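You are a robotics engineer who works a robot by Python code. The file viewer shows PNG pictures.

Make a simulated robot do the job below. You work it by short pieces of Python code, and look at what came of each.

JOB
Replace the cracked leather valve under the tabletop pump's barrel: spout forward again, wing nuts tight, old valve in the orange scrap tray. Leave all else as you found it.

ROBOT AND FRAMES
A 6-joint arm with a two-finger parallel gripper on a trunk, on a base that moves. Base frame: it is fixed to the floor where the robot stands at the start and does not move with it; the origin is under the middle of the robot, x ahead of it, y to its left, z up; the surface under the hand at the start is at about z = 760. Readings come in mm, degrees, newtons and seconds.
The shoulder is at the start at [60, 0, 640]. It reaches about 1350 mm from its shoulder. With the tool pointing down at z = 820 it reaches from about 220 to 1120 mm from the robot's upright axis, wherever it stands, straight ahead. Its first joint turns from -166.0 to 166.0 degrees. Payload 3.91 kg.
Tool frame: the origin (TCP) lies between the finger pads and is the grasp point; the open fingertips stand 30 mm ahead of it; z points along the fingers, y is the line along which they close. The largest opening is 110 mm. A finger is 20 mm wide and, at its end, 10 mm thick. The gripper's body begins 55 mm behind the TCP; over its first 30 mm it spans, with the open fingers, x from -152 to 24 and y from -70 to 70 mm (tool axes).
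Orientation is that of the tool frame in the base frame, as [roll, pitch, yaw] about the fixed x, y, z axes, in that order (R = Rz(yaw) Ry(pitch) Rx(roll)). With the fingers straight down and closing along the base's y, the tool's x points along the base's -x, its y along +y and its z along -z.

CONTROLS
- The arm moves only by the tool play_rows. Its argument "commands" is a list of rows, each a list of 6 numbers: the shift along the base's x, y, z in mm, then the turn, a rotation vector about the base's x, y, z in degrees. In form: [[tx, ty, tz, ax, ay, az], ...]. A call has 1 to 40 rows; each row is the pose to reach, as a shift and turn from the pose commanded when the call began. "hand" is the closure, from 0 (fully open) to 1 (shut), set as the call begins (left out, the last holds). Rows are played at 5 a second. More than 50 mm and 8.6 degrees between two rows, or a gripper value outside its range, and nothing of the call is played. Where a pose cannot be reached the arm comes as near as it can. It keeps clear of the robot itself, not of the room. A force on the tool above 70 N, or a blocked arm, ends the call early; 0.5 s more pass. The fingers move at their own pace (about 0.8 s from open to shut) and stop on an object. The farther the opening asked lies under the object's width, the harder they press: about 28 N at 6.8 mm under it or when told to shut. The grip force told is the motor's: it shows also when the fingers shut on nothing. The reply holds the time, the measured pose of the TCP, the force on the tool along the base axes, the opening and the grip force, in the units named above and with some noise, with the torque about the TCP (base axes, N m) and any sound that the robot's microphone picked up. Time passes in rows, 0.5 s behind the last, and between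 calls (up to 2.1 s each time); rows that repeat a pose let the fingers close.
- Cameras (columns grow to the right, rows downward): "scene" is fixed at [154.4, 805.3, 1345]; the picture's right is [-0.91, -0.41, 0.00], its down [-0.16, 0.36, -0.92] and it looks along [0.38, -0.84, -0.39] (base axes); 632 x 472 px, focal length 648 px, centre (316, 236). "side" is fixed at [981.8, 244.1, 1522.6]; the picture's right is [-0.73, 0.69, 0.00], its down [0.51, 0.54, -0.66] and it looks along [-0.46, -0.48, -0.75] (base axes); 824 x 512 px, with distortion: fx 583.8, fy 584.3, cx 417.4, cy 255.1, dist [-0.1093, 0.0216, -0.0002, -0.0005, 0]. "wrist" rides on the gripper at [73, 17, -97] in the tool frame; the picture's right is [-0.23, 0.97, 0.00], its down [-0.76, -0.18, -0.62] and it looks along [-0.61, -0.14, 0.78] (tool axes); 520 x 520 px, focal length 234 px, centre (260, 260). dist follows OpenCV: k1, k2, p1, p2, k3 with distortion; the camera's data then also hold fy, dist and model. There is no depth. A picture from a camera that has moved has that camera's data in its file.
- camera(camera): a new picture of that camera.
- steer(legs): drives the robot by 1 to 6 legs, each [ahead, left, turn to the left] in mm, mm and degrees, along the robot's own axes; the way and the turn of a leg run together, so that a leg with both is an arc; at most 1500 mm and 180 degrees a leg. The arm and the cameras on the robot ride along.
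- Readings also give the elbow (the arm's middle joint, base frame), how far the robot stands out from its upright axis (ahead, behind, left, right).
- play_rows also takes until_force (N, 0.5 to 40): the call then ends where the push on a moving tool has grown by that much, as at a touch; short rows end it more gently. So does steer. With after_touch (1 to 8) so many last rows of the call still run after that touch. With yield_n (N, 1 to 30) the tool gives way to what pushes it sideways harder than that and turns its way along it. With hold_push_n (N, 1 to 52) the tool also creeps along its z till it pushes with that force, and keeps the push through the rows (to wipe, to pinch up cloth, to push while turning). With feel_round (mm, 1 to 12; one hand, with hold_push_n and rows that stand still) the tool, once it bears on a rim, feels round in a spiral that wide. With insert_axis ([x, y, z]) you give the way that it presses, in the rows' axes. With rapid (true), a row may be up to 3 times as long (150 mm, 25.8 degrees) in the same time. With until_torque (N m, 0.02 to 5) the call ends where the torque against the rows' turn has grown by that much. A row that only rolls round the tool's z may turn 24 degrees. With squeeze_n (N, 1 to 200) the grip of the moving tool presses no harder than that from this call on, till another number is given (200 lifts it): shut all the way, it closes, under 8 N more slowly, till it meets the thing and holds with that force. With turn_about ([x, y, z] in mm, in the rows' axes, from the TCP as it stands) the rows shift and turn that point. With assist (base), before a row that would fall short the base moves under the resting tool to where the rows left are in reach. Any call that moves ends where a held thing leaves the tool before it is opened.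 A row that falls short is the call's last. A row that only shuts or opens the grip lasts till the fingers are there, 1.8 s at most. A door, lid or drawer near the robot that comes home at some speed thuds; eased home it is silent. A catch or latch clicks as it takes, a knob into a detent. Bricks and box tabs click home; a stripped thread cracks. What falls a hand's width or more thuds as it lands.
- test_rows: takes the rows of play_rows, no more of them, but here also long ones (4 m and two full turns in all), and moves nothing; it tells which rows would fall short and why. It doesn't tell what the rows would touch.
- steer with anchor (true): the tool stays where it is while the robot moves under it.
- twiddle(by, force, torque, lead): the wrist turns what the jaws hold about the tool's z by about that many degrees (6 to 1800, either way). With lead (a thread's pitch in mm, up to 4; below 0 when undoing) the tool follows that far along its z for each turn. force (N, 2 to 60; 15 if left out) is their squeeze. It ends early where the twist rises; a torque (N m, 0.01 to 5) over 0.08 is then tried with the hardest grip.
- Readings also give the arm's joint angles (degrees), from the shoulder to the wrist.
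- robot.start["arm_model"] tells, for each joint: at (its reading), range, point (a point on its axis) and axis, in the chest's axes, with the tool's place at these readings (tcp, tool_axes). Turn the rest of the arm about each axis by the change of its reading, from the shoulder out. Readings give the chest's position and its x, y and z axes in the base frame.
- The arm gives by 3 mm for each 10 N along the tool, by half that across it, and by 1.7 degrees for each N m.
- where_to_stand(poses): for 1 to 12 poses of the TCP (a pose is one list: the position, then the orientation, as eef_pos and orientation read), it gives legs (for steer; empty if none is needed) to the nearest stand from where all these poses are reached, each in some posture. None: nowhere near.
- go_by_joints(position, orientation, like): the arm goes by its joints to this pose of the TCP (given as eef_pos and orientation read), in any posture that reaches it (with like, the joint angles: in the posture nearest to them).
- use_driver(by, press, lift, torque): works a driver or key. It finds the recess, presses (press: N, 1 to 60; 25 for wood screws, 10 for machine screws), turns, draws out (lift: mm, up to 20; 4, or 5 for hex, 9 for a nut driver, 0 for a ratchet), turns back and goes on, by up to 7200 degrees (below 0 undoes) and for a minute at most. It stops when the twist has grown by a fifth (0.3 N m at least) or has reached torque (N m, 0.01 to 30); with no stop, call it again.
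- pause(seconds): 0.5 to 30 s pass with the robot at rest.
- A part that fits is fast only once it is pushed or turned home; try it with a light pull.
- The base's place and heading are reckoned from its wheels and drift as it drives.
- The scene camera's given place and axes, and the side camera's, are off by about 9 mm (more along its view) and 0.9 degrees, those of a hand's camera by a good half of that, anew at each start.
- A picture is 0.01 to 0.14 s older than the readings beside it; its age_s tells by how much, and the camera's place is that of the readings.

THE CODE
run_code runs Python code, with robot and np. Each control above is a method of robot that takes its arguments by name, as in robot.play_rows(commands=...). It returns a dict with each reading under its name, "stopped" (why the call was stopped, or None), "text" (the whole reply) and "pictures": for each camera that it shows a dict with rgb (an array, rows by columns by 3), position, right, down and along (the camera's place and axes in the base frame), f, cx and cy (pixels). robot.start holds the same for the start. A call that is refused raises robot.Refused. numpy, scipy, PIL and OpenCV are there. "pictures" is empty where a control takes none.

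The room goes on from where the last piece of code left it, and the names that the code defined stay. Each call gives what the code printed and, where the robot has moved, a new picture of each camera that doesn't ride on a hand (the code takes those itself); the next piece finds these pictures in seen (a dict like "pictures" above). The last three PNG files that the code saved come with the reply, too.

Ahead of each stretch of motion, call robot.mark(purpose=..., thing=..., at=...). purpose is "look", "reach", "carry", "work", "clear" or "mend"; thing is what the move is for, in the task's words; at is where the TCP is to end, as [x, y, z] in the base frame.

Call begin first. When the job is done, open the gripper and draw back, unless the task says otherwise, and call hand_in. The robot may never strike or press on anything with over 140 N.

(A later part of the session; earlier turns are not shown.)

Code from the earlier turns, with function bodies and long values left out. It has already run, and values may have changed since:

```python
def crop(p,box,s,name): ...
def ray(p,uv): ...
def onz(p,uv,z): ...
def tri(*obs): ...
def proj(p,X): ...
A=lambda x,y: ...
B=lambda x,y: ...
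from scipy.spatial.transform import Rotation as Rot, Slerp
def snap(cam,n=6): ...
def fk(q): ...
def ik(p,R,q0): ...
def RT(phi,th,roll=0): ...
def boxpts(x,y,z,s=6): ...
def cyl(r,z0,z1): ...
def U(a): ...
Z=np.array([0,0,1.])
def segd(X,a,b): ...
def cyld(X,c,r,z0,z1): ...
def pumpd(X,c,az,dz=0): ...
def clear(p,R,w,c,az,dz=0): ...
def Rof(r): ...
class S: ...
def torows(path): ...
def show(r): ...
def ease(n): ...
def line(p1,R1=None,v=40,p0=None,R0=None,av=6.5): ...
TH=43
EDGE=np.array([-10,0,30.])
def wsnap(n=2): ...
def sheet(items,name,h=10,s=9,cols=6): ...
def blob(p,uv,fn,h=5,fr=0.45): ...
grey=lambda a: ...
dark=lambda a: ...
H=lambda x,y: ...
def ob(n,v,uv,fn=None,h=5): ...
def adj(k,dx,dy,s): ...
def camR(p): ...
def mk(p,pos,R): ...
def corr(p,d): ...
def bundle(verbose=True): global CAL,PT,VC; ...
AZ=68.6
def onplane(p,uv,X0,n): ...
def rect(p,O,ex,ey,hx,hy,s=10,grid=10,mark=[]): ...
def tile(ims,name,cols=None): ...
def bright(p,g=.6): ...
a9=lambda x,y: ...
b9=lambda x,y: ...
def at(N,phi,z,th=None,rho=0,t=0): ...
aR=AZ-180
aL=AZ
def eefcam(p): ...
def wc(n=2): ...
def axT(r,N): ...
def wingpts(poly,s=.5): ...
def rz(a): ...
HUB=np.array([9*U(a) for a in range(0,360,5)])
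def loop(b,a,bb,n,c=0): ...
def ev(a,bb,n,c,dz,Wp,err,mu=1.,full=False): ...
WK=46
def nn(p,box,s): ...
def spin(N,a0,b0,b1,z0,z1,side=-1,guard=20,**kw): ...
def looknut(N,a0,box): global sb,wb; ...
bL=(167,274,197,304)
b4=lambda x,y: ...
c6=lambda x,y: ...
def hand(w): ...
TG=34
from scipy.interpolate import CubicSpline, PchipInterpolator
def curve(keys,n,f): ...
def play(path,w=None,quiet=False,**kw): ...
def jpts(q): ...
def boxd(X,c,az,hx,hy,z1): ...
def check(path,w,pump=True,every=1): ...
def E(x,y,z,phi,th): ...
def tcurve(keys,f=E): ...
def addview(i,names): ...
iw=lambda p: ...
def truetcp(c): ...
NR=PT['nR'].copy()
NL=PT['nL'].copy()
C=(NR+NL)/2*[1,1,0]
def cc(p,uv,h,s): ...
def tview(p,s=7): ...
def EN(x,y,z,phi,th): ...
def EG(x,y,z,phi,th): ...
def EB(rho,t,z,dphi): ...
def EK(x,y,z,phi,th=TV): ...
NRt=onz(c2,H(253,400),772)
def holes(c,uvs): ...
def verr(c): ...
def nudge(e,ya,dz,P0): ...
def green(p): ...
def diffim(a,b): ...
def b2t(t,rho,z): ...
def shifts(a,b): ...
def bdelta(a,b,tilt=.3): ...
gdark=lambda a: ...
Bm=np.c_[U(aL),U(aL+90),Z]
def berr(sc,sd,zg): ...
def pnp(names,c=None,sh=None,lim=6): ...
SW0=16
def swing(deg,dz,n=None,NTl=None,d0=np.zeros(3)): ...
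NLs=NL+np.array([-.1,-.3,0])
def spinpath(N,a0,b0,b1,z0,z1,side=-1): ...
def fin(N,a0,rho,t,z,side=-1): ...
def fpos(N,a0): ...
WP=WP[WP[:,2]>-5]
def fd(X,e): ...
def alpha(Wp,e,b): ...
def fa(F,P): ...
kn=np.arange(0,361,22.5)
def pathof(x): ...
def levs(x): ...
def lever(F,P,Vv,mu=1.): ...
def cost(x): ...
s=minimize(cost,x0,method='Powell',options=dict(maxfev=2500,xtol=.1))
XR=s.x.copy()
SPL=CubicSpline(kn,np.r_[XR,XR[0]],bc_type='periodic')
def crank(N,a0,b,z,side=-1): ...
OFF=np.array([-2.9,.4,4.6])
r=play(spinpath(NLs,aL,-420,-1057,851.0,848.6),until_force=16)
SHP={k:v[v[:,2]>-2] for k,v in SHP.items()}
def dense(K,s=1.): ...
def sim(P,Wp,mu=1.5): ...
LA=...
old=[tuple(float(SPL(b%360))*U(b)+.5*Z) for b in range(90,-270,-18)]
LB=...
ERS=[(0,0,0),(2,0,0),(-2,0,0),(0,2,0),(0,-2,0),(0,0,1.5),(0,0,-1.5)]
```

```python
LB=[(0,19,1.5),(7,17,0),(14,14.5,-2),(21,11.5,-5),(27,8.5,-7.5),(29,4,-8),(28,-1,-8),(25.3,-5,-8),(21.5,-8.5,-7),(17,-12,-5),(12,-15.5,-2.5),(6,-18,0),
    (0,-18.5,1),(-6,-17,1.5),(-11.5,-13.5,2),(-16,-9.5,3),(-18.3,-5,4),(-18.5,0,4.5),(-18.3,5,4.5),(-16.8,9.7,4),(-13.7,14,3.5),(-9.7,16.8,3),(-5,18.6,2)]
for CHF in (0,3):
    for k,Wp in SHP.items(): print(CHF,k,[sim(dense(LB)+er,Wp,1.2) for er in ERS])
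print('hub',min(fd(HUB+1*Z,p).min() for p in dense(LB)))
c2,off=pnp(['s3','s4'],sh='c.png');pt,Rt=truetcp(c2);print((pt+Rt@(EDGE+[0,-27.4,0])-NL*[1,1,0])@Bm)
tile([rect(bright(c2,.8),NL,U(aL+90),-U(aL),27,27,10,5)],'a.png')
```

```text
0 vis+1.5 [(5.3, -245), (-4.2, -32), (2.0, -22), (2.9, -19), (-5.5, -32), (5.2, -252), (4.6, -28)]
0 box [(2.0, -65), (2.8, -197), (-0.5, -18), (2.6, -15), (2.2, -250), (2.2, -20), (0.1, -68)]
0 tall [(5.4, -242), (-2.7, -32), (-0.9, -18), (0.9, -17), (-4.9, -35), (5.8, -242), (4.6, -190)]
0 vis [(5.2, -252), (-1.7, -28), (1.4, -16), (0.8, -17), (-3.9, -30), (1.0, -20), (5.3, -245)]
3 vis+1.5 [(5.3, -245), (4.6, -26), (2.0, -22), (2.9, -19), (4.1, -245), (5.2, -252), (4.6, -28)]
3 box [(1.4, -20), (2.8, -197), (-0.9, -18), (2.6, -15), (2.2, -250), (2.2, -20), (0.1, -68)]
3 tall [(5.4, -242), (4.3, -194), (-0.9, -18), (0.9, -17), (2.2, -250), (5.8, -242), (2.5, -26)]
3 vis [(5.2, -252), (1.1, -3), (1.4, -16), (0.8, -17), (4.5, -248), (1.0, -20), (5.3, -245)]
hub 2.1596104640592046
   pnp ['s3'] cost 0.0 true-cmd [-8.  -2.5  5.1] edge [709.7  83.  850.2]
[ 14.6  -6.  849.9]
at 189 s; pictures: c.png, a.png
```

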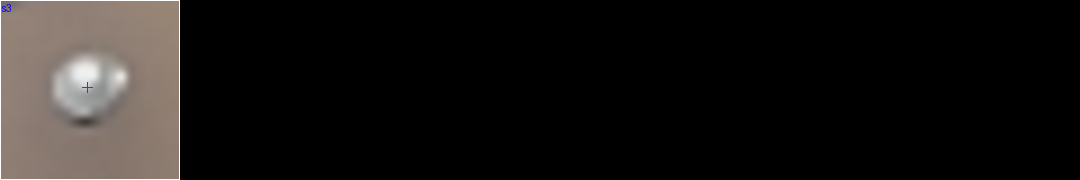

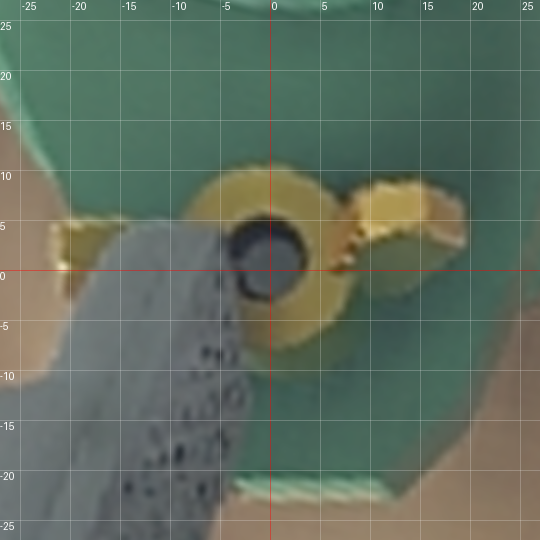

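```python
from scipy.spatial import Delaunay
def withface(Wp):
    E2=Wp[Wp[:,1]>2][:,[0,2]];g=np.stack(np.meshgrid(np.arange(4,20,.3),np.arange(-2,14,.3)),-1).reshape(-1,2);g=g[Delaunay(E2).find_simplex(g)>=0]
    return np.r_[Wp,np.c_[g[:,0],np.full(len(g),2.5),g[:,1]]]
CHF=0
for k in ('vis','box'):
    Wp=withface(SHP[k]);P=dense(LB);b=np.degrees(np.unwrap(np.arctan2(P[:,1],P[:,0])));o=[]
    for p,bi in list(zip(P,b))[:72:3]:
        al=alpha(Wp,p,bi);x=Wp[fd(Wp@rz(al).T,p).argmin()];o.append((round(bi),round(al),round(x[0],1),round(x[2],1)))
    print(k,[tuple(map(float,q)) for q in o])
robot.mark(purpose='mend',thing='left wing nut',at=list(map(float,S.p+5*U(aL)+4*U(aL+90))))
p1=S.p+5*U(aL+90)+1*U(aL)
r=play([(p1,S.R),(p1+3*U(aL)+1*Z,S.R)])
print(fpos(NLs,aL),np.array(r['contact_force'])@Bm)
wb=wc(2);c2,off=pnp(['s3']);pt,Rt=truetcp(c2);print((pt+Rt@(EDGE+[0,-28,0])-NL*[1,1,0])@Bm)
tile([rect(bright(c2,.8),NL,U(aL+90),-U(aL),27,27,10,5)],'a.png')
```

```text
vis [(89.0, 48.0, 16.3, 10.9), (79.0, 41.0, 17.0, 9.5), (68.0, 34.0, 17.8, 7.3), (56.0, 27.0, 18.7, 4.7), (46.0, 22.0, 19.0, 4.0), (37.0, 17.0, 19.0, 4.0), (29.0, 12.0, 19.0, 4.0), (23.0, 8.0, 19.0, 4.0), (17.0, 2.0, 19.0, 4.0), (13.0, -5.0, 13.3, 5.8), (8.0, -15.0, 13.9, 5.8), (3.0, -24.0, 14.2, 5.5), (-2.0, -33.0, 14.5, 5.5), (-6.0, -43.0, 14.5, 5.5), (-11.0, -53.0, 14.2, 5.8), (-16.0, -63.0, 14.5, 6.1), (-22.0, -72.0, 14.8, 6.7), (-28.0, -82.0, 15.7, 7.6), (-35.0, -91.0, 10.0, 8.8), (-43.0, -104.0, 10.5, 10.0), (-52.0, -112.0, 10.5, 10.0), (-62.0, -118.0, 12.0, 10.2), (-71.0, -123.0, 13.9, 10.6), (-81.0, -130.0, 15.4, 10.8)]
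box [(89.0, 47.0, 16.4, 11.2), (79.0, 38.0, 17.8, 10.3), (68.0, 30.0, 19.5, 9.5), (56.0, 26.0, 19.5, 9.5), (46.0, 21.0, 19.5, 9.5), (37.0, 17.0, 19.5, 9.5), (29.0, 12.0, 19.5, 9.5), (23.0, 7.0, 19.5, 9.5), (17.0, 2.0, 19.5, 9.5), (13.0, -5.0, 13.3, 5.8), (8.0, -15.0, 13.9, 5.8), (3.0, -24.0, 14.2, 5.5), (-2.0, -33.0, 14.5, 5.5), (-6.0, -43.0, 14.5, 5.5), (-11.0, -53.0, 14.2, 5.8), (-16.0, -63.0, 14.5, 6.1), (-22.0, -72.0, 14.8, 6.7), (-28.0, -82.0, 15.7, 7.6), (-35.0, -91.0, 10.2, 8.7), (-43.0, -103.0, 10.9, 10.0), (-52.0, -116.0, 11.5, 11.2), (-62.0, -126.0, 12.7, 12.4), (-71.0, -129.0, 14.6, 12.2), (-81.0, -133.0, 15.7, 11.5)]
t 190.0 stop None p [713.7, 100.6, 877.8] o [179.3, -43.2, -112.0] F [-1.0, -0.2, 0.1] T [-0.02, 0.01, 0.02] w 46.1 g 0.1
    joint angles: [-18.1, 16.8, 0.0, 95.3, -31.5, 98.0, -45.5]
    joints allow a turn about the tool's z of: [210.0, -120.0]
    off [-5.6 -2.7  2.9] [ 0.   0.5 -1.1] edge [711.6  91.4 850.8]
[ 19.8  -3.4 848.8] [-0.6  0.9  0.1]
   pnp ['s3'] cost 0.1 true-cmd [-6.5 -2.3  3.3] edge [707.9  88.7 849.5]
[ 19.5  -2.9 849.2]
at 190 s; pictures: scene, side, a.png
```

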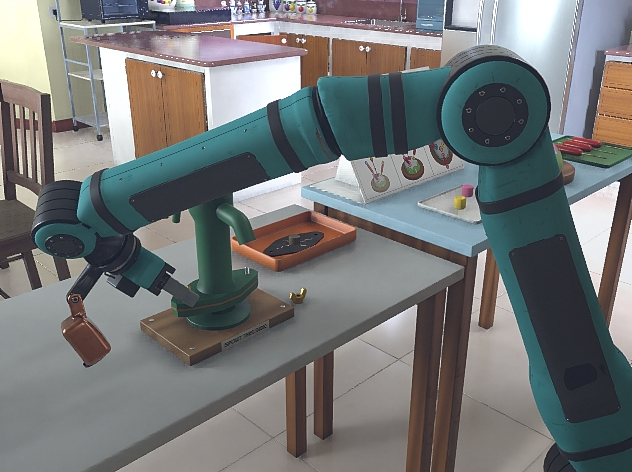

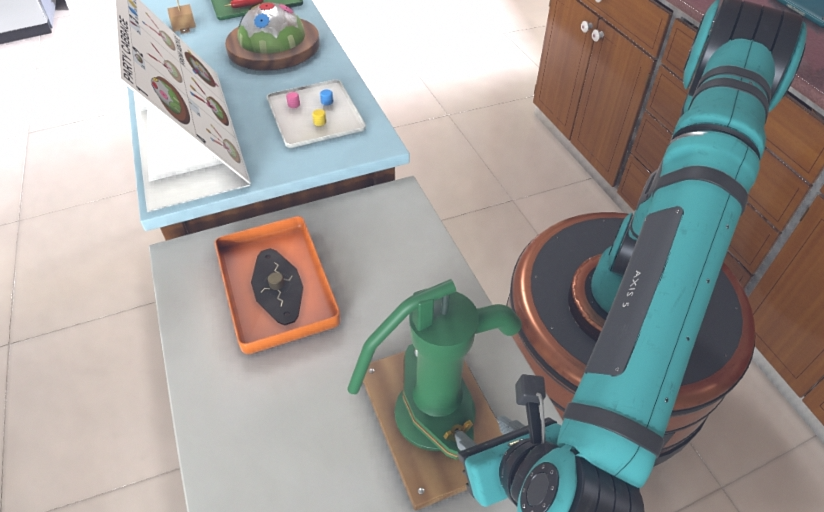

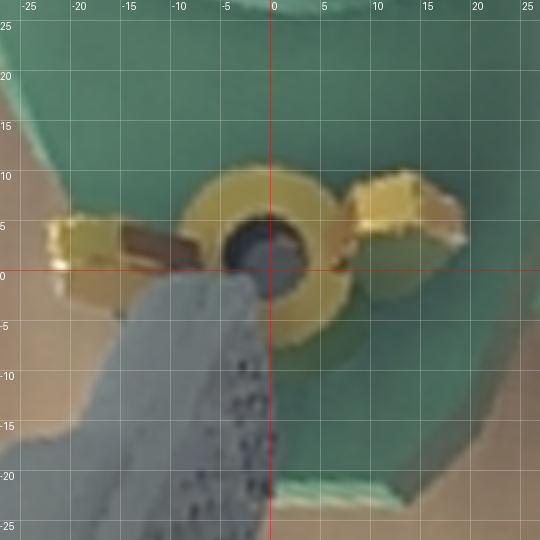

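```python
def resync(names=['s3']):
    global OFF
    c2,off=pnp(names);pt,Rt=truetcp(c2);S.p=(2*pt+np.array(S.last['eef_pos']))/3;S.R=Rof(S.last);OFF=np.zeros(3);return c2
resync()
LB[9]=(17,-12.7,-5);LB[10]=(12,-16.2,-2.5)
def lap(N,a0,i0,i1,ztop0):
    return [fin(N,a0,LB[i%23][0],LB[i%23][1],max(847.,ztop0-(i-i0)/23*1.25)+LB[i%23][2]) for i in range(i0,i1+1)]
pa=[fin(NLs,aL,21,-9,845)]+lap(NLs,aL,9,23+16,849.2)
robot.mark(purpose='work',thing='left wing nut',at=list(map(float,pa[-1][0])))
r=play(pa,until_force=16)
print(fpos(NLs,aL),np.array(r['contact_force'])@Bm);axT(r,NL)
looknut(NL,aL,bL)
```

```text
pnp ['s3'] cost 0.1 true-cmd [-6.5 -2.3  3.3] edge [707.9  88.7 849.5]
t 198.2 stop None p [702.1, 65.6, 880.7] o [-180.0, -42.9, -111.3] F [3.9, -0.8, -0.4] T [0.03, -0.08, 0.03] w 46.7 g 2.3
    joint angles: [-15.8, 14.4, 0.0, 98.3, -33.1, 95.3, -47.6]
    joints allow a turn about the tool's z of: [220.0, -120.0]
    off [1.5 1.4 0.4] [ 0.1 -0.   0.1] edge [695.8  51.9 851.6]
[-16.3  -5.9 851.9] [ 0.7 -3.9 -0.4]
   torque about stud [0.06, 0.04, 0.04]
at 198 s; pictures: scene, side, a.png
```

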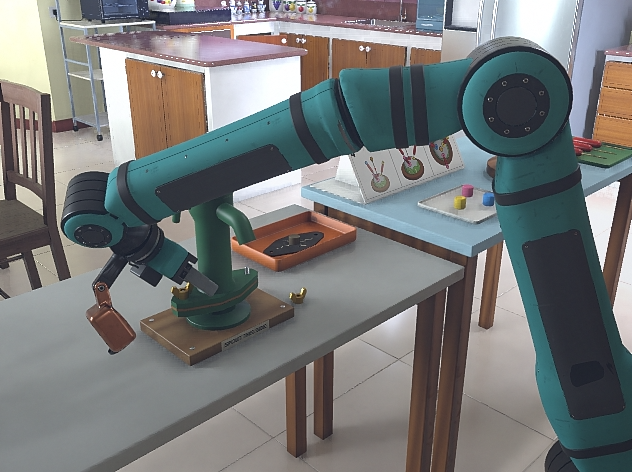

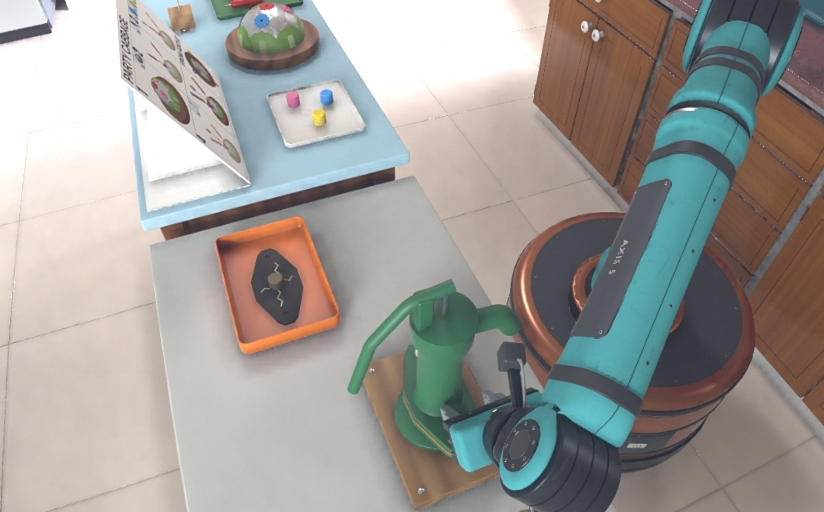

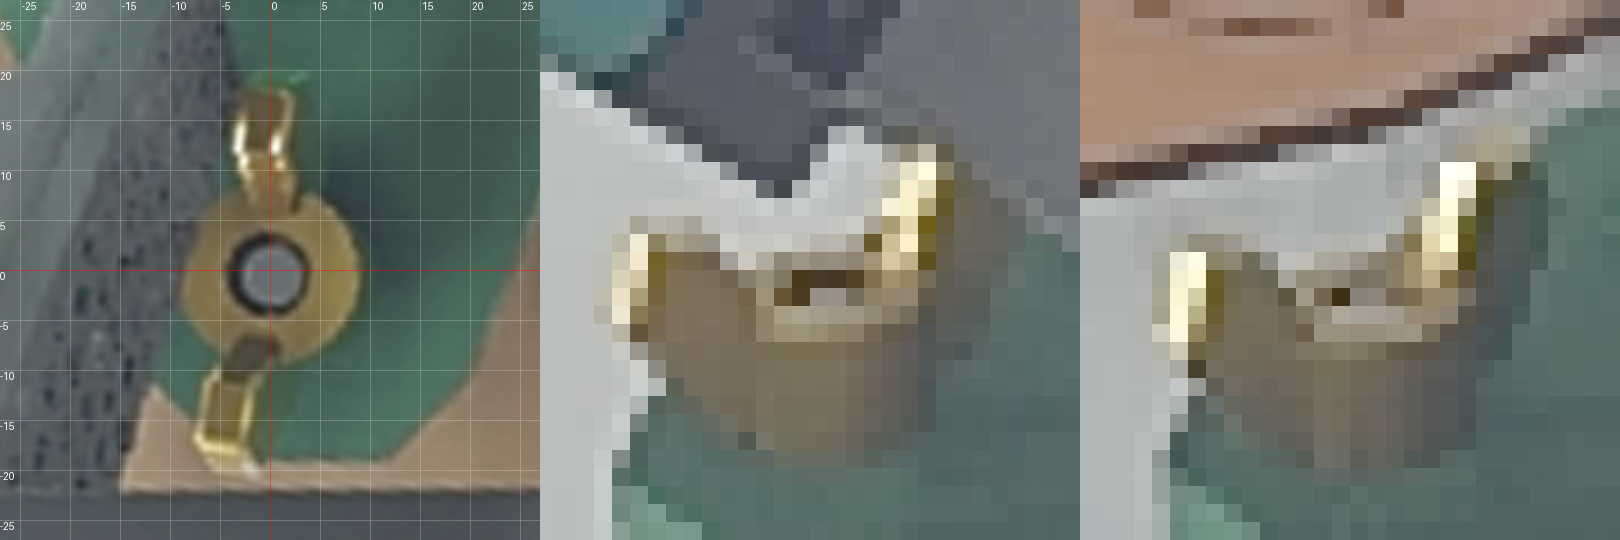

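```python
OFF=np.array([.7,.7,.2])
r=play(lap(NLs,aL,17,23+4,847.7),until_force=16)
print(fpos(NLs,aL),np.array(r['contact_force'])@Bm);axT(r,NL)
looknut(NL,aL,bL)
```

```text
t 201.3 stop None p [702.4, 110.2, 867.8] o [179.9, -43.0, -111.3] F [-1.7, -0.3, 0.0] T [-0.03, 0.06, -0.01] w 45.7 g 0.1
    joint angles: [-19.2, 16.2, 0.0, 97.1, -31.4, 96.7, -44.6]
    joints allow a turn about the tool's z of: [210.0, -120.0]
    off [-1.5 -0.4 -0.4] [0.  0.1 0. ] edge [699.8  99.  839.7]
[ 25.2  10.2 839. ] [-0.9  1.5  0. ]
   torque about stud [-0.02, 0.02, 0.08]
at 201 s; pictures: scene, side, a.png
```

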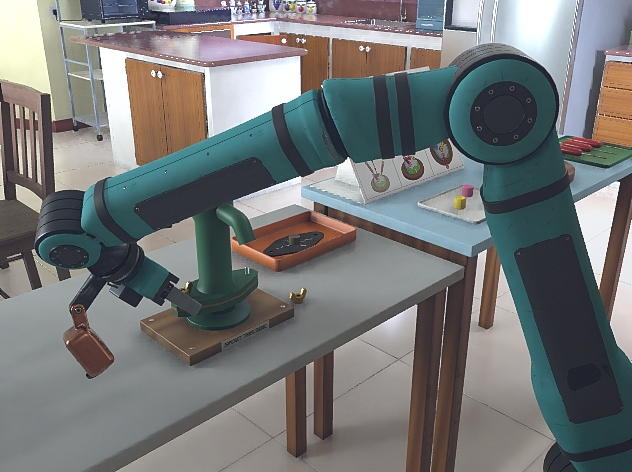

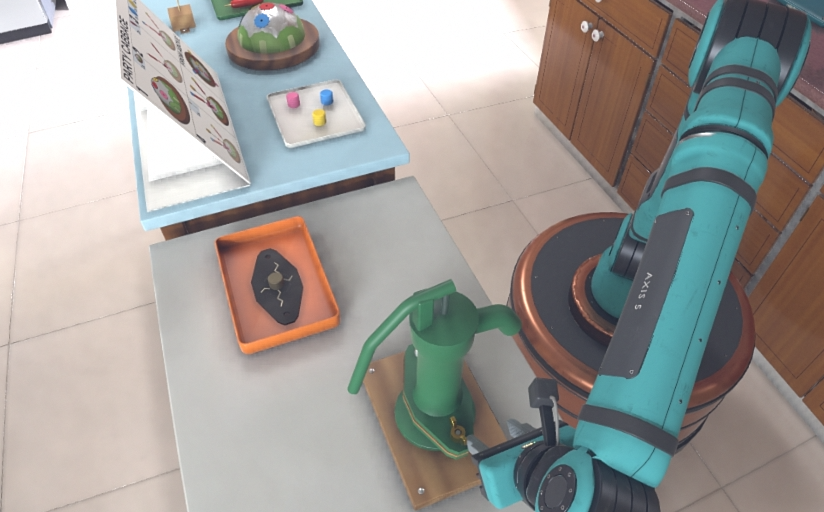

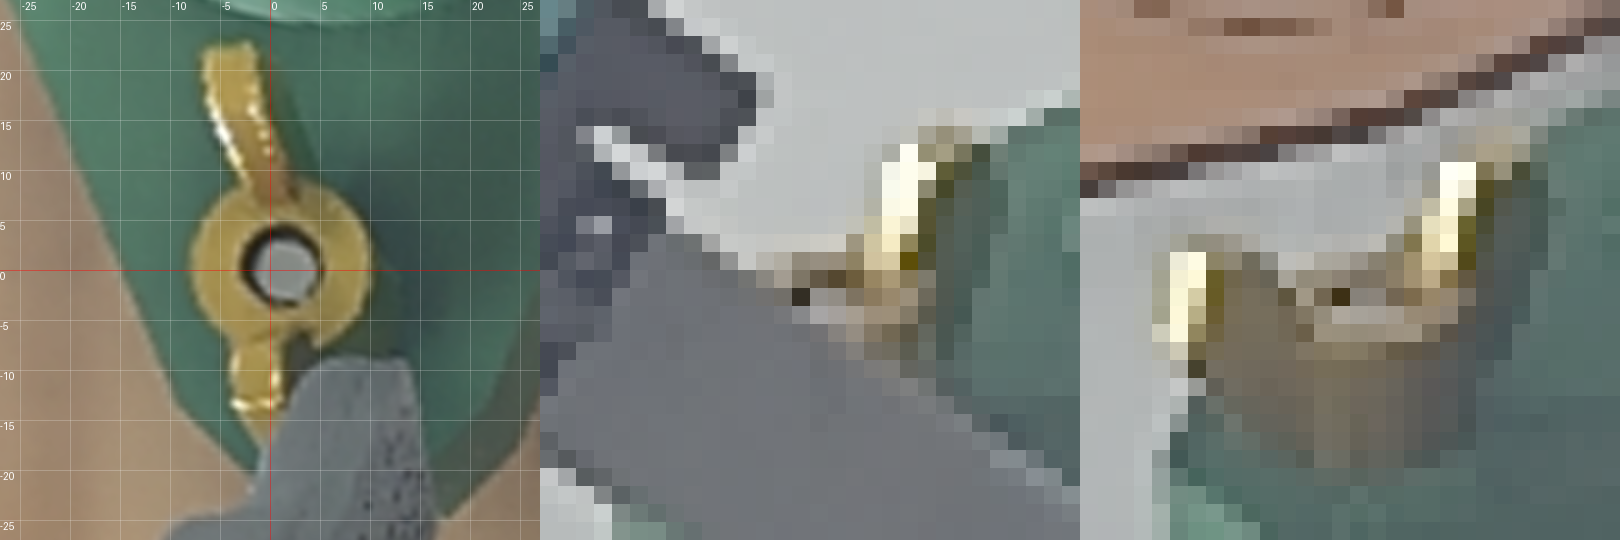

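```python
def sub(path,k):
    o=[];p0,R0_=S.p,S.R
    for p,R in path:
        o+=[(p0+(p-p0)*(j+1)/k,R) for j in range(k)];p0=p
    return o
OFF=np.array([-.3,.1,0.])
r=play(sub(lap(NLs,aL,5,10,847.),2),until_force=12)
print(fpos(NLs,aL),np.array(r['contact_force'])@Bm);axT(r,NL)
looknut(NL,aL,bL)
```

```text
t 204.3 stop None p [722.0, 91.1, 876.1] o [179.9, -43.0, -111.1] F [0.1, 2.0, 1.5] T [0.0, -0.01, 0.04] w 45.8 g 0.0
    joint angles: [-17.2, 17.0, 0.0, 95.2, -32.4, 96.4, -46.8]
    joints allow a turn about the tool's z of: [220.0, -120.0]
    off [-0.4  2.9  2.8] [0.  0.1 0.2] edge [717.3  76.1 844.5]
[ 14.7 -15.1 847.3] [1.9 0.6 1.5]
   torque about stud [-0.01, -0.0, 0.03]
at 204 s; pictures: scene, side, a.png
```

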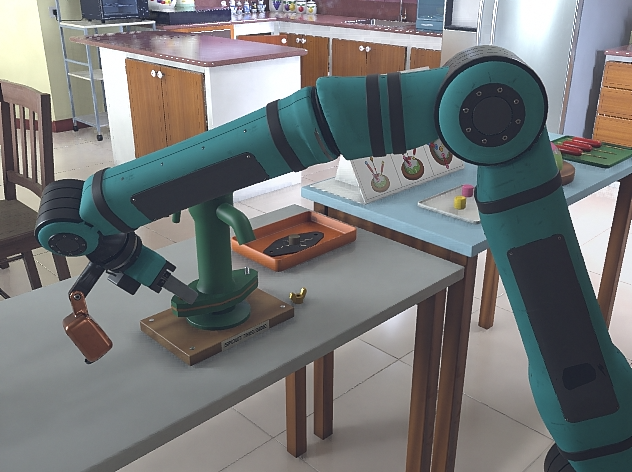

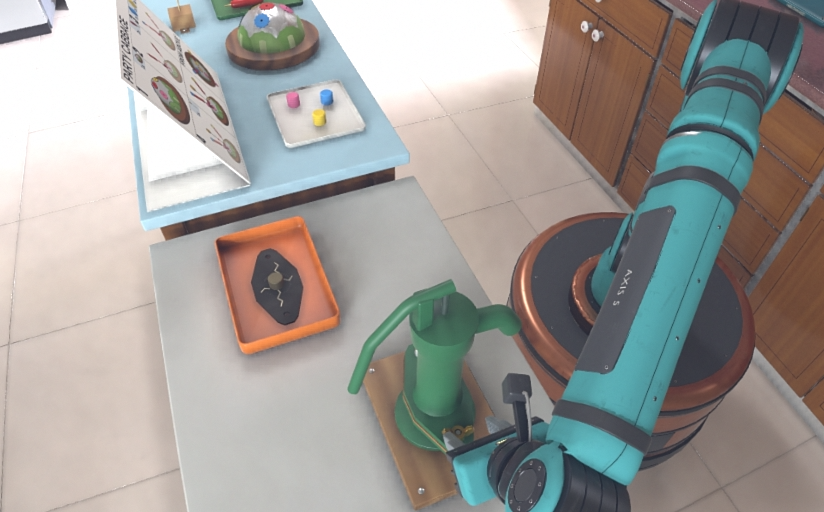

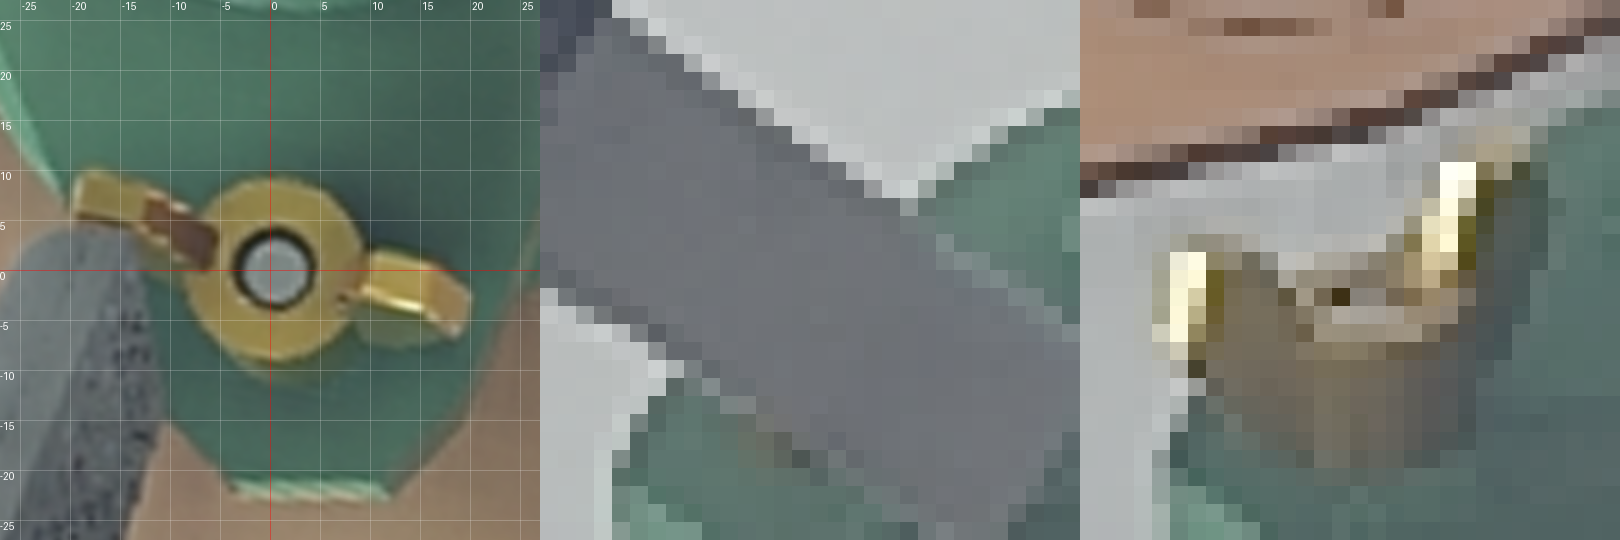

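```python
OFF=np.array([.2,1.0,.8])
r=play(lap(NLs,aL,11,23+4,847.),until_force=12)
print(fpos(NLs,aL),np.array(r['contact_force'])@Bm);axT(r,NL)
looknut(NL,aL,bL)
```

```text
t 206.8 stop stopped in row 8: the force on the tool changed by as much as was asked; the commanded pose now lies on the row's line, as far along as the tool got p [701.3, 62.9, 879.2] o [-179.4, -42.8, -111.6] F [2.7, -1.2, -0.5] T [0.02, -0.04, 0.06] w 46.7 g 1.7
    joint angles: [-15.7, 14.3, 0.0, 98.5, -33.2, 94.9, -47.4]
    joints allow a turn about the tool's z of: [220.0, -120.0]
    stopped in row 8: the force on the tool changed by as much as was asked; the commanded pose now lies on the row's line, as far along as the tool got
    off [ 0.3 -0.3  0.4] [ 0.  -0.5  0.2] edge [696.4  52.  850.9]
[-19.   -6.4 850.6] [-0.1 -3.  -0.5]
   torque about stud [0.06, 0.04, 0.08]
at 207 s; pictures: scene, side, a.png
```

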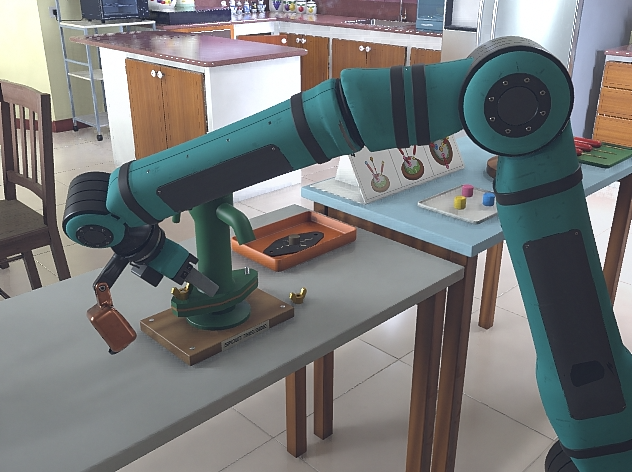

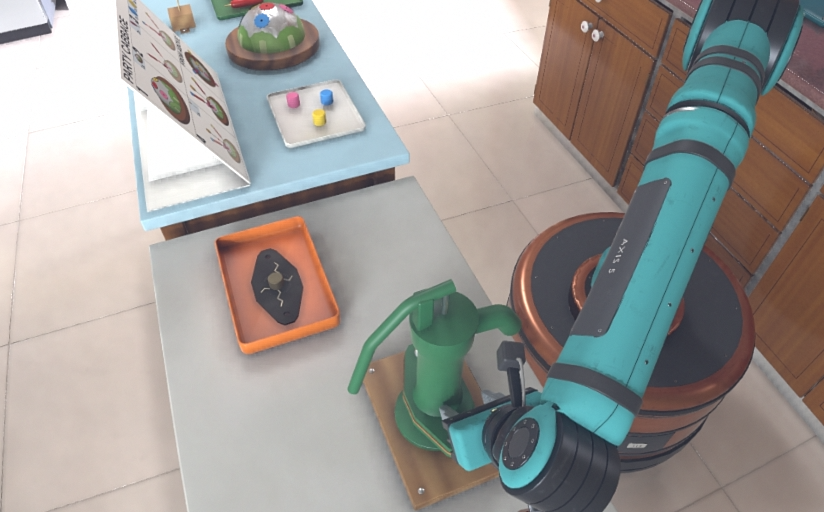

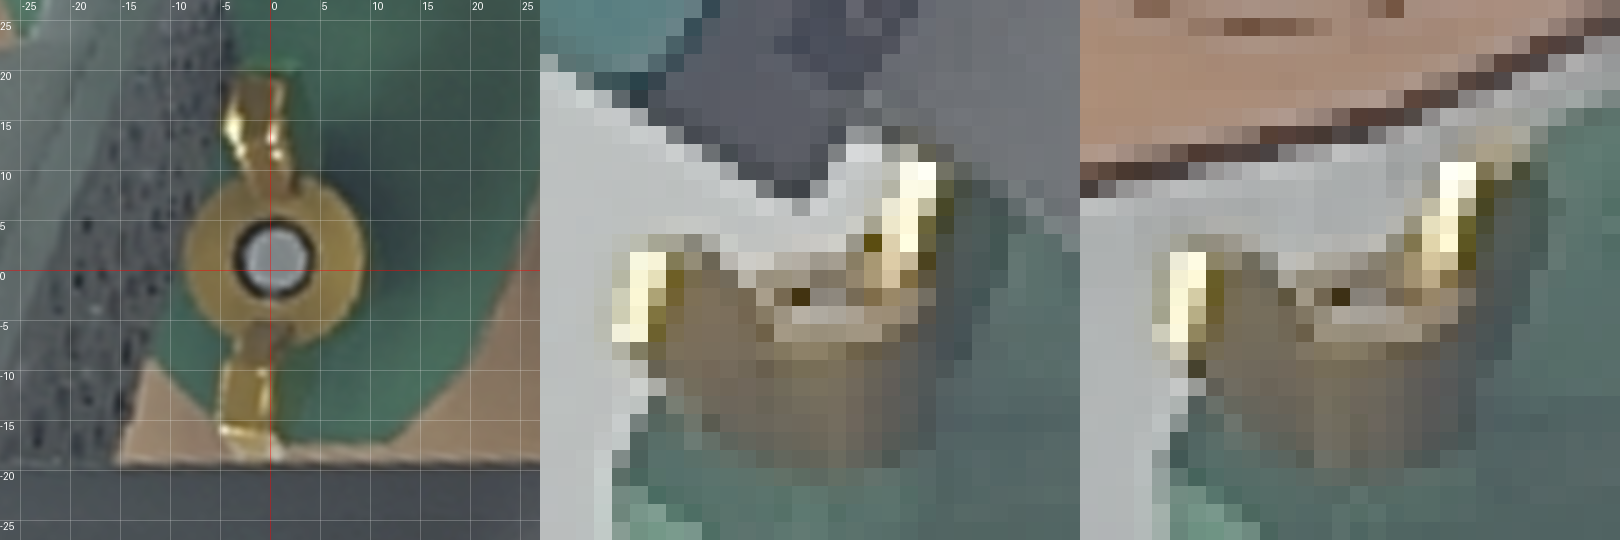

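```python
wa=wb
r=play(line(S.p+6*U(aL+90),v=1.5),until_force=22)
print(fpos(NLs,aL),np.array(r['contact_force'])@Bm);axT(r,NL)
looknut(NL,aL,bL)
```

```text
t 207.9 stop None p [699.8, 63.2, 879.2] o [-179.0, -42.6, -111.8] F [17.9, -2.7, -3.3] T [0.02, -0.28, 0.25] w 49.3 g 8.7
    joint angles: [-15.8, 13.8, 0.0, 99.0, -33.4, 94.4, -47.1]
    joints allow a turn about the tool's z of: [220.0, -120.0]
    off [ 4.4 -2.2  0.4] [ 0.1 -0.8  0.3] edge [690.9  54.2 850.9]
[-19.2  -5.  850.7] [  4.  -17.7  -3.3]
   torque about stud [0.09, 0.21, 0.23]
at 208 s; pictures: scene, side, a.png
```

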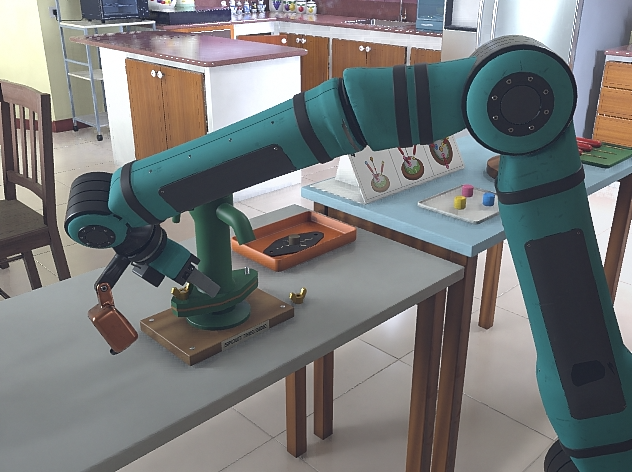

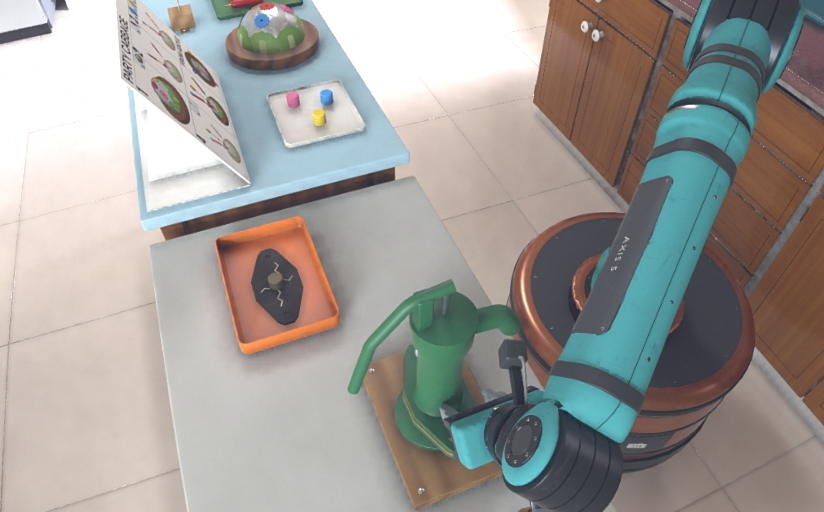

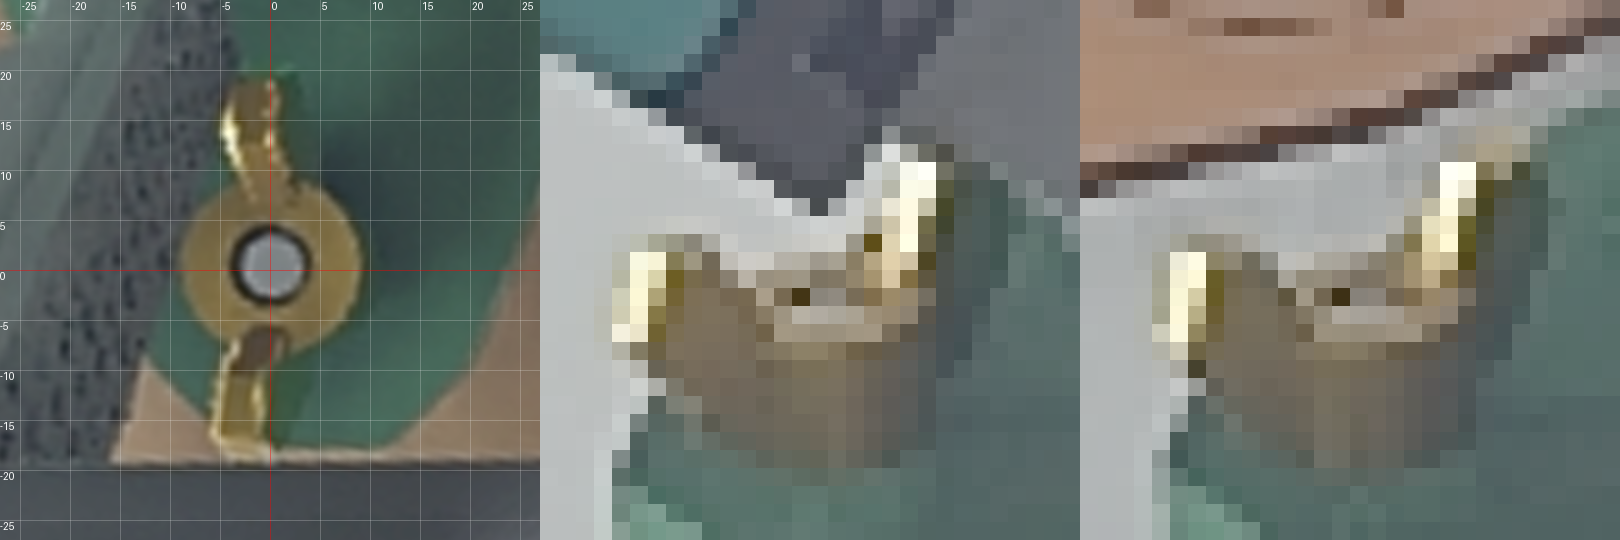

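```python
OFF=np.array([0,0.2,.5])
e0=S.p+OFF+S.R@EDGE;e1=e0-10*U(aL+90)+2*U(aL)
S.R=Rot.from_rotvec([0,-.4,.15],degrees=True).as_matrix()@S.R
pa=[E(*e1,aL,TH)]+tcurve([(0,*e1,aL,TH),(2,e1[0]+2,e1[1]+22,884,aL-4,40),(7,625,165,945,aR+143,23),(14,485,115,960,aR+97,9),(20,490,-70,925,aR+51,12),(27,600,-128,815,aR+5,32),(28,NRt[0],NRt[1],797,aR+1,TG)])
check(pa,WK)
```

```text
0 [-16.  15.  98. -33.  95. -48.] [(5, 'fing', 'barrel'), (16, 'fing', 'flange'), (30, 'cam', 'barrel')]
1 [-16.  15.  96. -32.  97. -47.] [(14, 'fing', 'barrel'), (33, 'fing', 'flange'), (37, 'cam', 'barrel')]
2 [-16.  15.  93. -29.  99. -46.] [(24, 'fing', 'barrel'), (49, 'fing', 'flange'), (50, 'cam', 'barrel')]
3 [-17.  15.  92. -25. 101. -43.] [(35, 'fing', 'barrel'), (64, 'fing', 'flange'), (65, 'body', 'barrel')]
4 [-17.  14.  90. -20. 103. -37.] [(54, 'fing', 'barrel'), (66, 'body', 'barrel'), (80, 'fing', 'flange')]
5 [-18.  12.  90. -14. 104. -29.] [(66, 'body', 'barrel'), (74, 'fing', 'barrel'), (80, 'fing', 'spout')]
6 [-18.  10.  91.  -9. 103. -21.] [(71, 'body', 'barrel'), (82, 'fing', 'spout'), (92, 'fing', 'barrel')]
7 [-18.   7.  93.  -5. 102. -13.] [(77, 'body', 'barrel'), (83, 'fing', 'spout'), (91, 'body', 'spout')]
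8 [-18.   5.  96.  -3. 100.  -7.] [(82, 'body', 'barrel'), (82, 'fing', 'spout'), (84, 'body', 'spout')]
9 [-17.   1.  99.  -0.  97.  -1.] [(82, 'body', 'spout'), (86, 'body', 'barrel'), (87, 'fing', 'spout')]
10 [-17.  -3. 103.   1.  95.   5.] [(80, 'body', 'spout'), (92, 'fing', 'spout'), (96, 'cop', 'barrel')]
11 [-17.  -6. 106.   2.  93.  11.] [(78, 'cop', 'barrel'), (80, 'cop', 'spout'), (92, 'body', 'spout')]
12 [-16.  -9. 108.   3.  91.  17.] [(61, 'cop', 'barrel'), (66, 'cop', 'spout'), (82, 'cop', 'handle')]
13 [-15. -12. 110.   4.  90.  22.] [(53, 'cop', 'barrel'), (58, 'cop', 'spout'), (68, 'cop', 'handle')]
14 [-14. -13. 111.   4.  90.  28.] [(52, 'cop', 'barrel'), (55, 'cop', 'spout'), (64, 'cop', 'handle')]
15 [-11. -13. 112.   5.  89.  32.] [(48, 'cop', 'barrel'), (53, 'cop', 'spout'), (61, 'cop', 'handle')]
16 [ -6. -14. 113.   5.  89.  35.] [(32, 'cop', 'barrel'), (43, 'cop', 'spout'), (45, 'cop', 'handle')]
17 [ -1. -14. 113.   6.  88.  38.] [(34, 'cop', 'barrel'), (45, 'cop', 'spout'), (57, 'cop', 'handle')]
18 [  5. -14. 114.   7.  88.  40.] [(76, 'cop', 'barrel'), (77, 'body', 'spout'), (83, 'cop', 'spout')]
19 [ 10. -13. 114.   8.  87.  42.] [(85, 'body', 'spout'), (102, 'body', 'barrel'), (102, 'fing', 'spout')]
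20 [ 13. -13. 115.   9.  86.  46.] [(96, 'body', 'spout'), (109, 'body', 'barrel'), (112, 'fing', 'spout')]
21 [ 15. -12. 115.  11.  85.  51.] [(96, 'body', 'spout'), (112, 'body', 'barrel'), (115, 'fing', 'spout')]
22 [ 18. -10. 115.  13.  83.  55.] [(99, 'body', 'spout'), (105, 'body', 'barrel'), (114, 'fing', 'flange')]
23 [ 20.  -7. 115.  17.  82.  58.] [(95, 'fing', 'flange'), (101, 'body', 'barrel'), (110, 'body', 'spout')]
24 [ 22.  -5. 115.  21.  80.  62.] [(73, 'fing', 'flange'), (97, 'fing', 'board'), (100, 'cam', 'barrel')]
25 [ 23.  -3. 115.  25.  77.  64.] [(58, 'fing', 'flange'), (82, 'fing', 'board'), (91, 'fing', 'table')]
26 [ 24.  -1. 116.  30.  74.  66.] [(53, 'fing', 'flange'), (67, 'fing', 'board'), (73, 'fing', 'table')]
27 [ 25.   1. 117.  34.  71.  68.] [(52, 'fing', 'board'), (52, 'fing', 'flange'), (55, 'fing', 'table')]
28 [ 25.   2. 118.  37.  68.  68.] [(37, 'fing', 'board'), (37, 'fing', 'table'), (49, 'cop', 'table')]
max step 39.53924942939819 8.668923900035338 every row is in reach
at 208 s; pictures: scene, side
```

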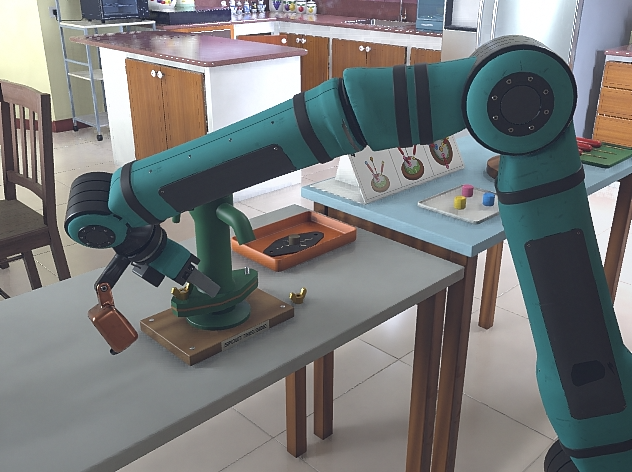

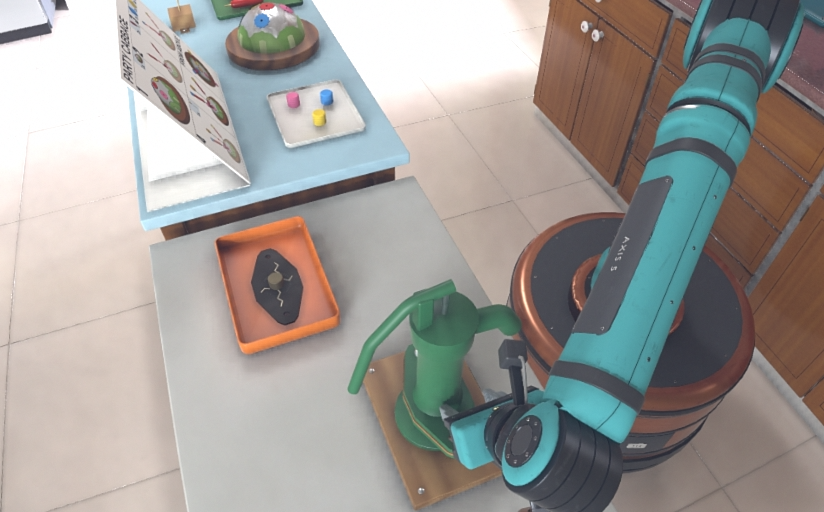

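```python
e1=e0-13*U(aL+90)+2*U(aL)
pa=[E(*e1,aL,TH)]+tcurve([(0,*e1,aL,TH),(2,e1[0]+6,e1[1]+21,884,aL-3,40),(8,625,165,945,aR+143,23),(15,485,115,960,aR+97,9),(21,490,-70,925,aR+51,12),(28,600,-128,815,aR+5,32),(29,NRt[0],NRt[1],797,aR+1,TG)])
robot.mark(purpose='clear',thing='left wing nut',at=list(map(float,pa[2][0])))
r=play(pa[:3]);wLend=wc(2)
robot.mark(purpose='reach',thing='right wing nut',at=list(map(float,at(NRt,aR,763.5,TG)[0])))
r=play(pa[3:],w=36)
wb=wc(3);c2,off=pnp(['s3','s4'],sh='c.png')
tile([rect(bright(c2,.8),np.r_[NRt[:2],772],U(aR+90),-U(aR),27,27,12,5),rect(bright(wLend,.8),NL,U(aL+90),-U(aL),27,27,12,5)],'b.png')
```

```text
t 209.1 stop None p [714.5, 83.1, 912.5] o [179.3, -40.3, -113.9] F [-0.1, -0.4, 0.7] T [0.0, 0.02, 0.02] w 46.3 g 0.1
    joint angles: [-15.9, 15.2, 0.0, 92.9, -29.7, 99.3, -47.4]
    joints allow a turn about the tool's z of: [220.0, -120.0]
    off [ 0.2  1.2 -0.4] [-0.1  0.6  0. ] edge [709.5  71.5 884. ]
t 215.9 stop None p [603.8, -133.7, 827.3] o [179.6, -33.9, 69.9] F [-0.1, 0.1, 0.2] T [-0.03, 0.05, -0.01] w 36.2 g 0.0
    joint angles: [25.7, 1.2, 0.0, 118.6, 37.0, 68.2, 67.8]
    joints allow a turn about the tool's z of: [100.0, -240.0]
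    off [-2.2  1.2  0.3] [-0.2 -0.3  0.1] edge [ 609.  -126.7  797. ]
   pnp ['s3', 's4'] cost 0.9 true-cmd [-0.4  0.1  1. ] edge [ 608.6 -126.8  797.5]
at 216 s; pictures: scene, side, c.png, b.png
```

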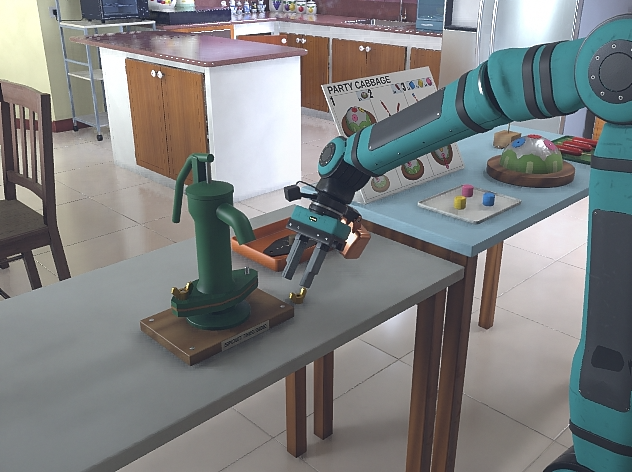

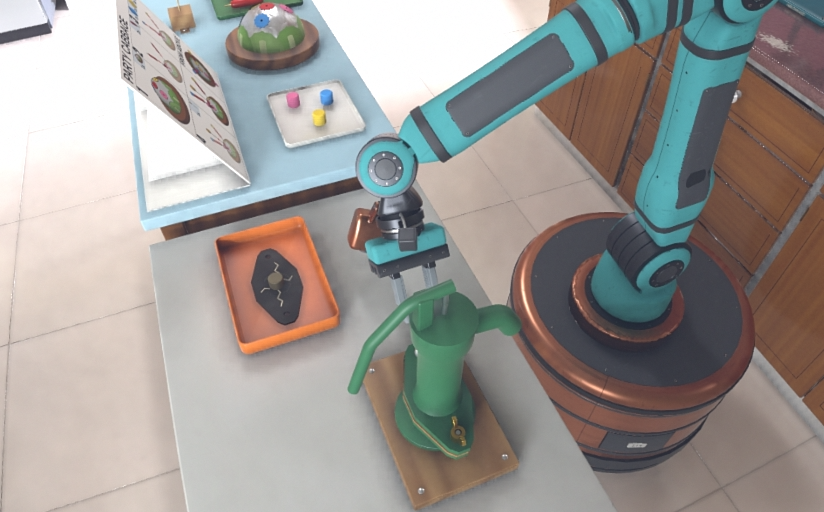

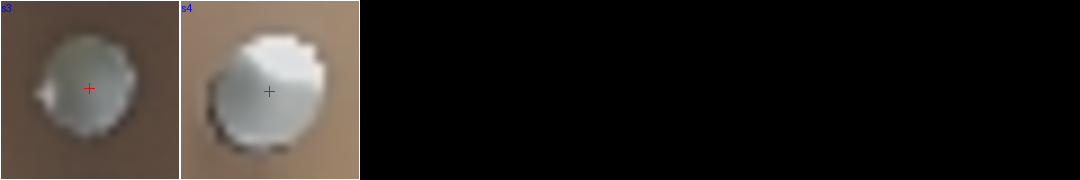

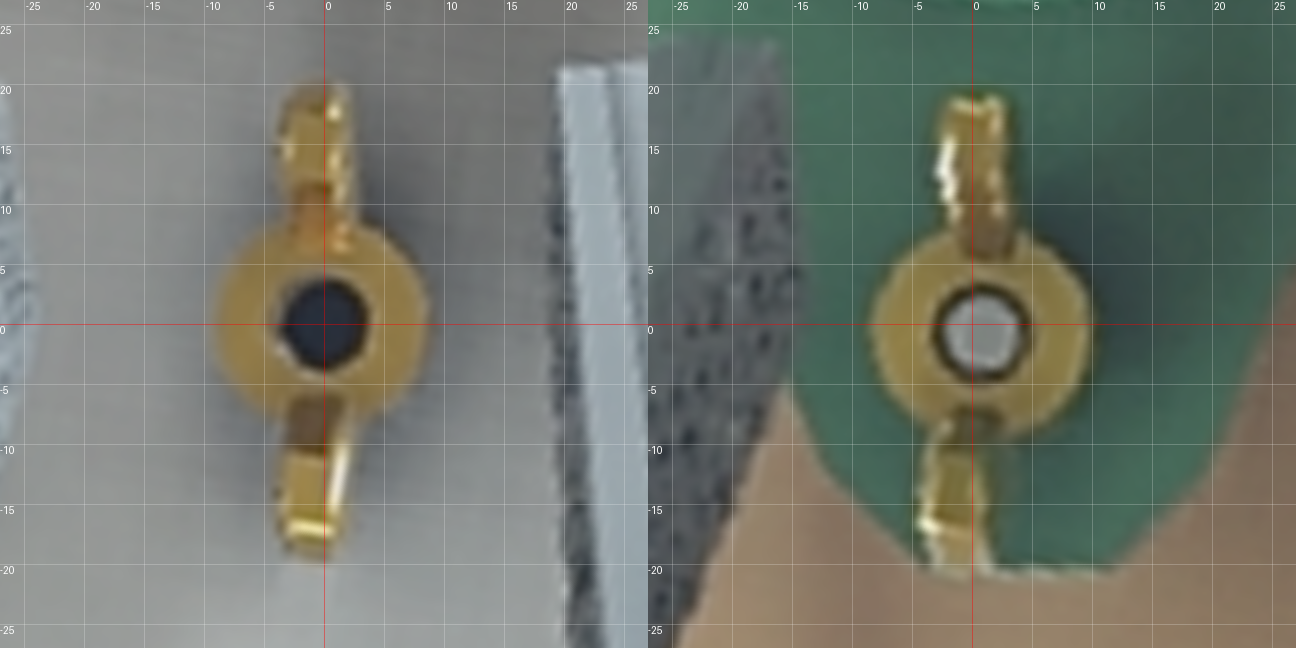

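```python
OFF=np.array([-.6,.2,1.1]);S.R=Rot.from_rotvec([-.15,-.2,.1],degrees=True).as_matrix()@S.R
NG=NRt-.3*U(aR+90)-.2*U(aR)
p1,R1=at(NG,aR,763.5,TG,rho=.5)
r=play(line(p1+6*Z,R1,v=11)+line(p1,R1,p0=p1+6*Z,R0=R1,v=3))
wb=wc(2);c2,off=pnp(['s3','s4']);zE=(S.p+off+S.R@EDGE)[2]
assert 761<zE<766
r=play([(S.p,S.R)],w=0)
assert 15.5<r['grip_width']<19
wR0=wc(3)
e0=S.p+OFF+S.R@EDGE
pa=tcurve([(0,*e0,aR,TG),(2,e0[0]+4,e0[1]+2,805,aR+1,TG),(5,645,-100,864,aR+9,TG),(7,671,-69,866,aR+SW0-1,TG),(9,NR[0],NR[1]-.5,860,aR+SW0,TG)])
cl=min(clear(p+OFF,R,18,C,AZ,-8)[0] for p,R in pa);print(cl);assert cl[0]>8
robot.mark(purpose='carry',thing='right wing nut',at=list(map(float,at(NR,aR+SW0,843,TG)[0])))
r=play(pa)
wR1=wc(3);tile([tview(wR0),tview(wR1)],'a.png')
c2,off=pnp(['s1','s4'],sh='c.png')
```

```text
t 217.3 stop None p [607.5, -135.4, 794.3] o [179.7, -34.1, 68.8] F [0.1, -0.5, 0.7] T [-0.02, -0.01, -0.02] w 36.2 g 0.1
    joint angles: [25.7, 2.7, 0.0, 120.8, 38.2, 64.9, 66.3]
    joints allow a turn about the tool's z of: [100.0, -240.0]
    off [ 1.4 -0.4  1.4] [ 0.  -0.3  0. ] edge [ 608.6 -126.9  763.5]
   pnp ['s3', 's4'] cost 0.2 true-cmd [0.5 0.1 2.5] edge [ 609.7 -127.   764.9]
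t 218.0 stop None p [607.8, -135.2, 794.0] o [179.9, -34.2, 68.8] F [0.3, 0.4, 0.5] T [0.03, -0.03, 0.0] w 17.0 g 28.0
    mean force: [0.05, -0.07, 0.6]
    joint angles: [25.7, 2.7, 0.0, 120.8, 38.2, 64.9, 66.3]
    joints allow a turn about the tool's z of: [100.0, -240.0]
    off [ 1.7 -0.2  1.1] [ 0.2 -0.1  0.1] edge [ 608.6 -126.9  763.5]
(15, 'cam', 'barrel')
t 220.3 stop None p [678.5, -70.8, 890.8] o [179.9, -34.3, 84.6] F [0.2, -0.1, -1.0] T [0.01, -0.02, -0.02] w 17.0 g 28.6
    joint angles: [17.0, 5.7, 0.0, 106.3, 34.4, 78.0, 67.9]
    joints allow a turn about the tool's z of: [100.0, -240.0]
    off [ 2.5 -0.5  1.4] [ 0.3 -0.1 -0.1] edge [676.2 -61.7 860. ]
   pnp ['s1', 's4'] cost 0.9 true-cmd [1.1 0.6 2.5] edge [677.9 -61.3 861.4]
at 220 s; pictures: scene, side, a.png, c.png
```

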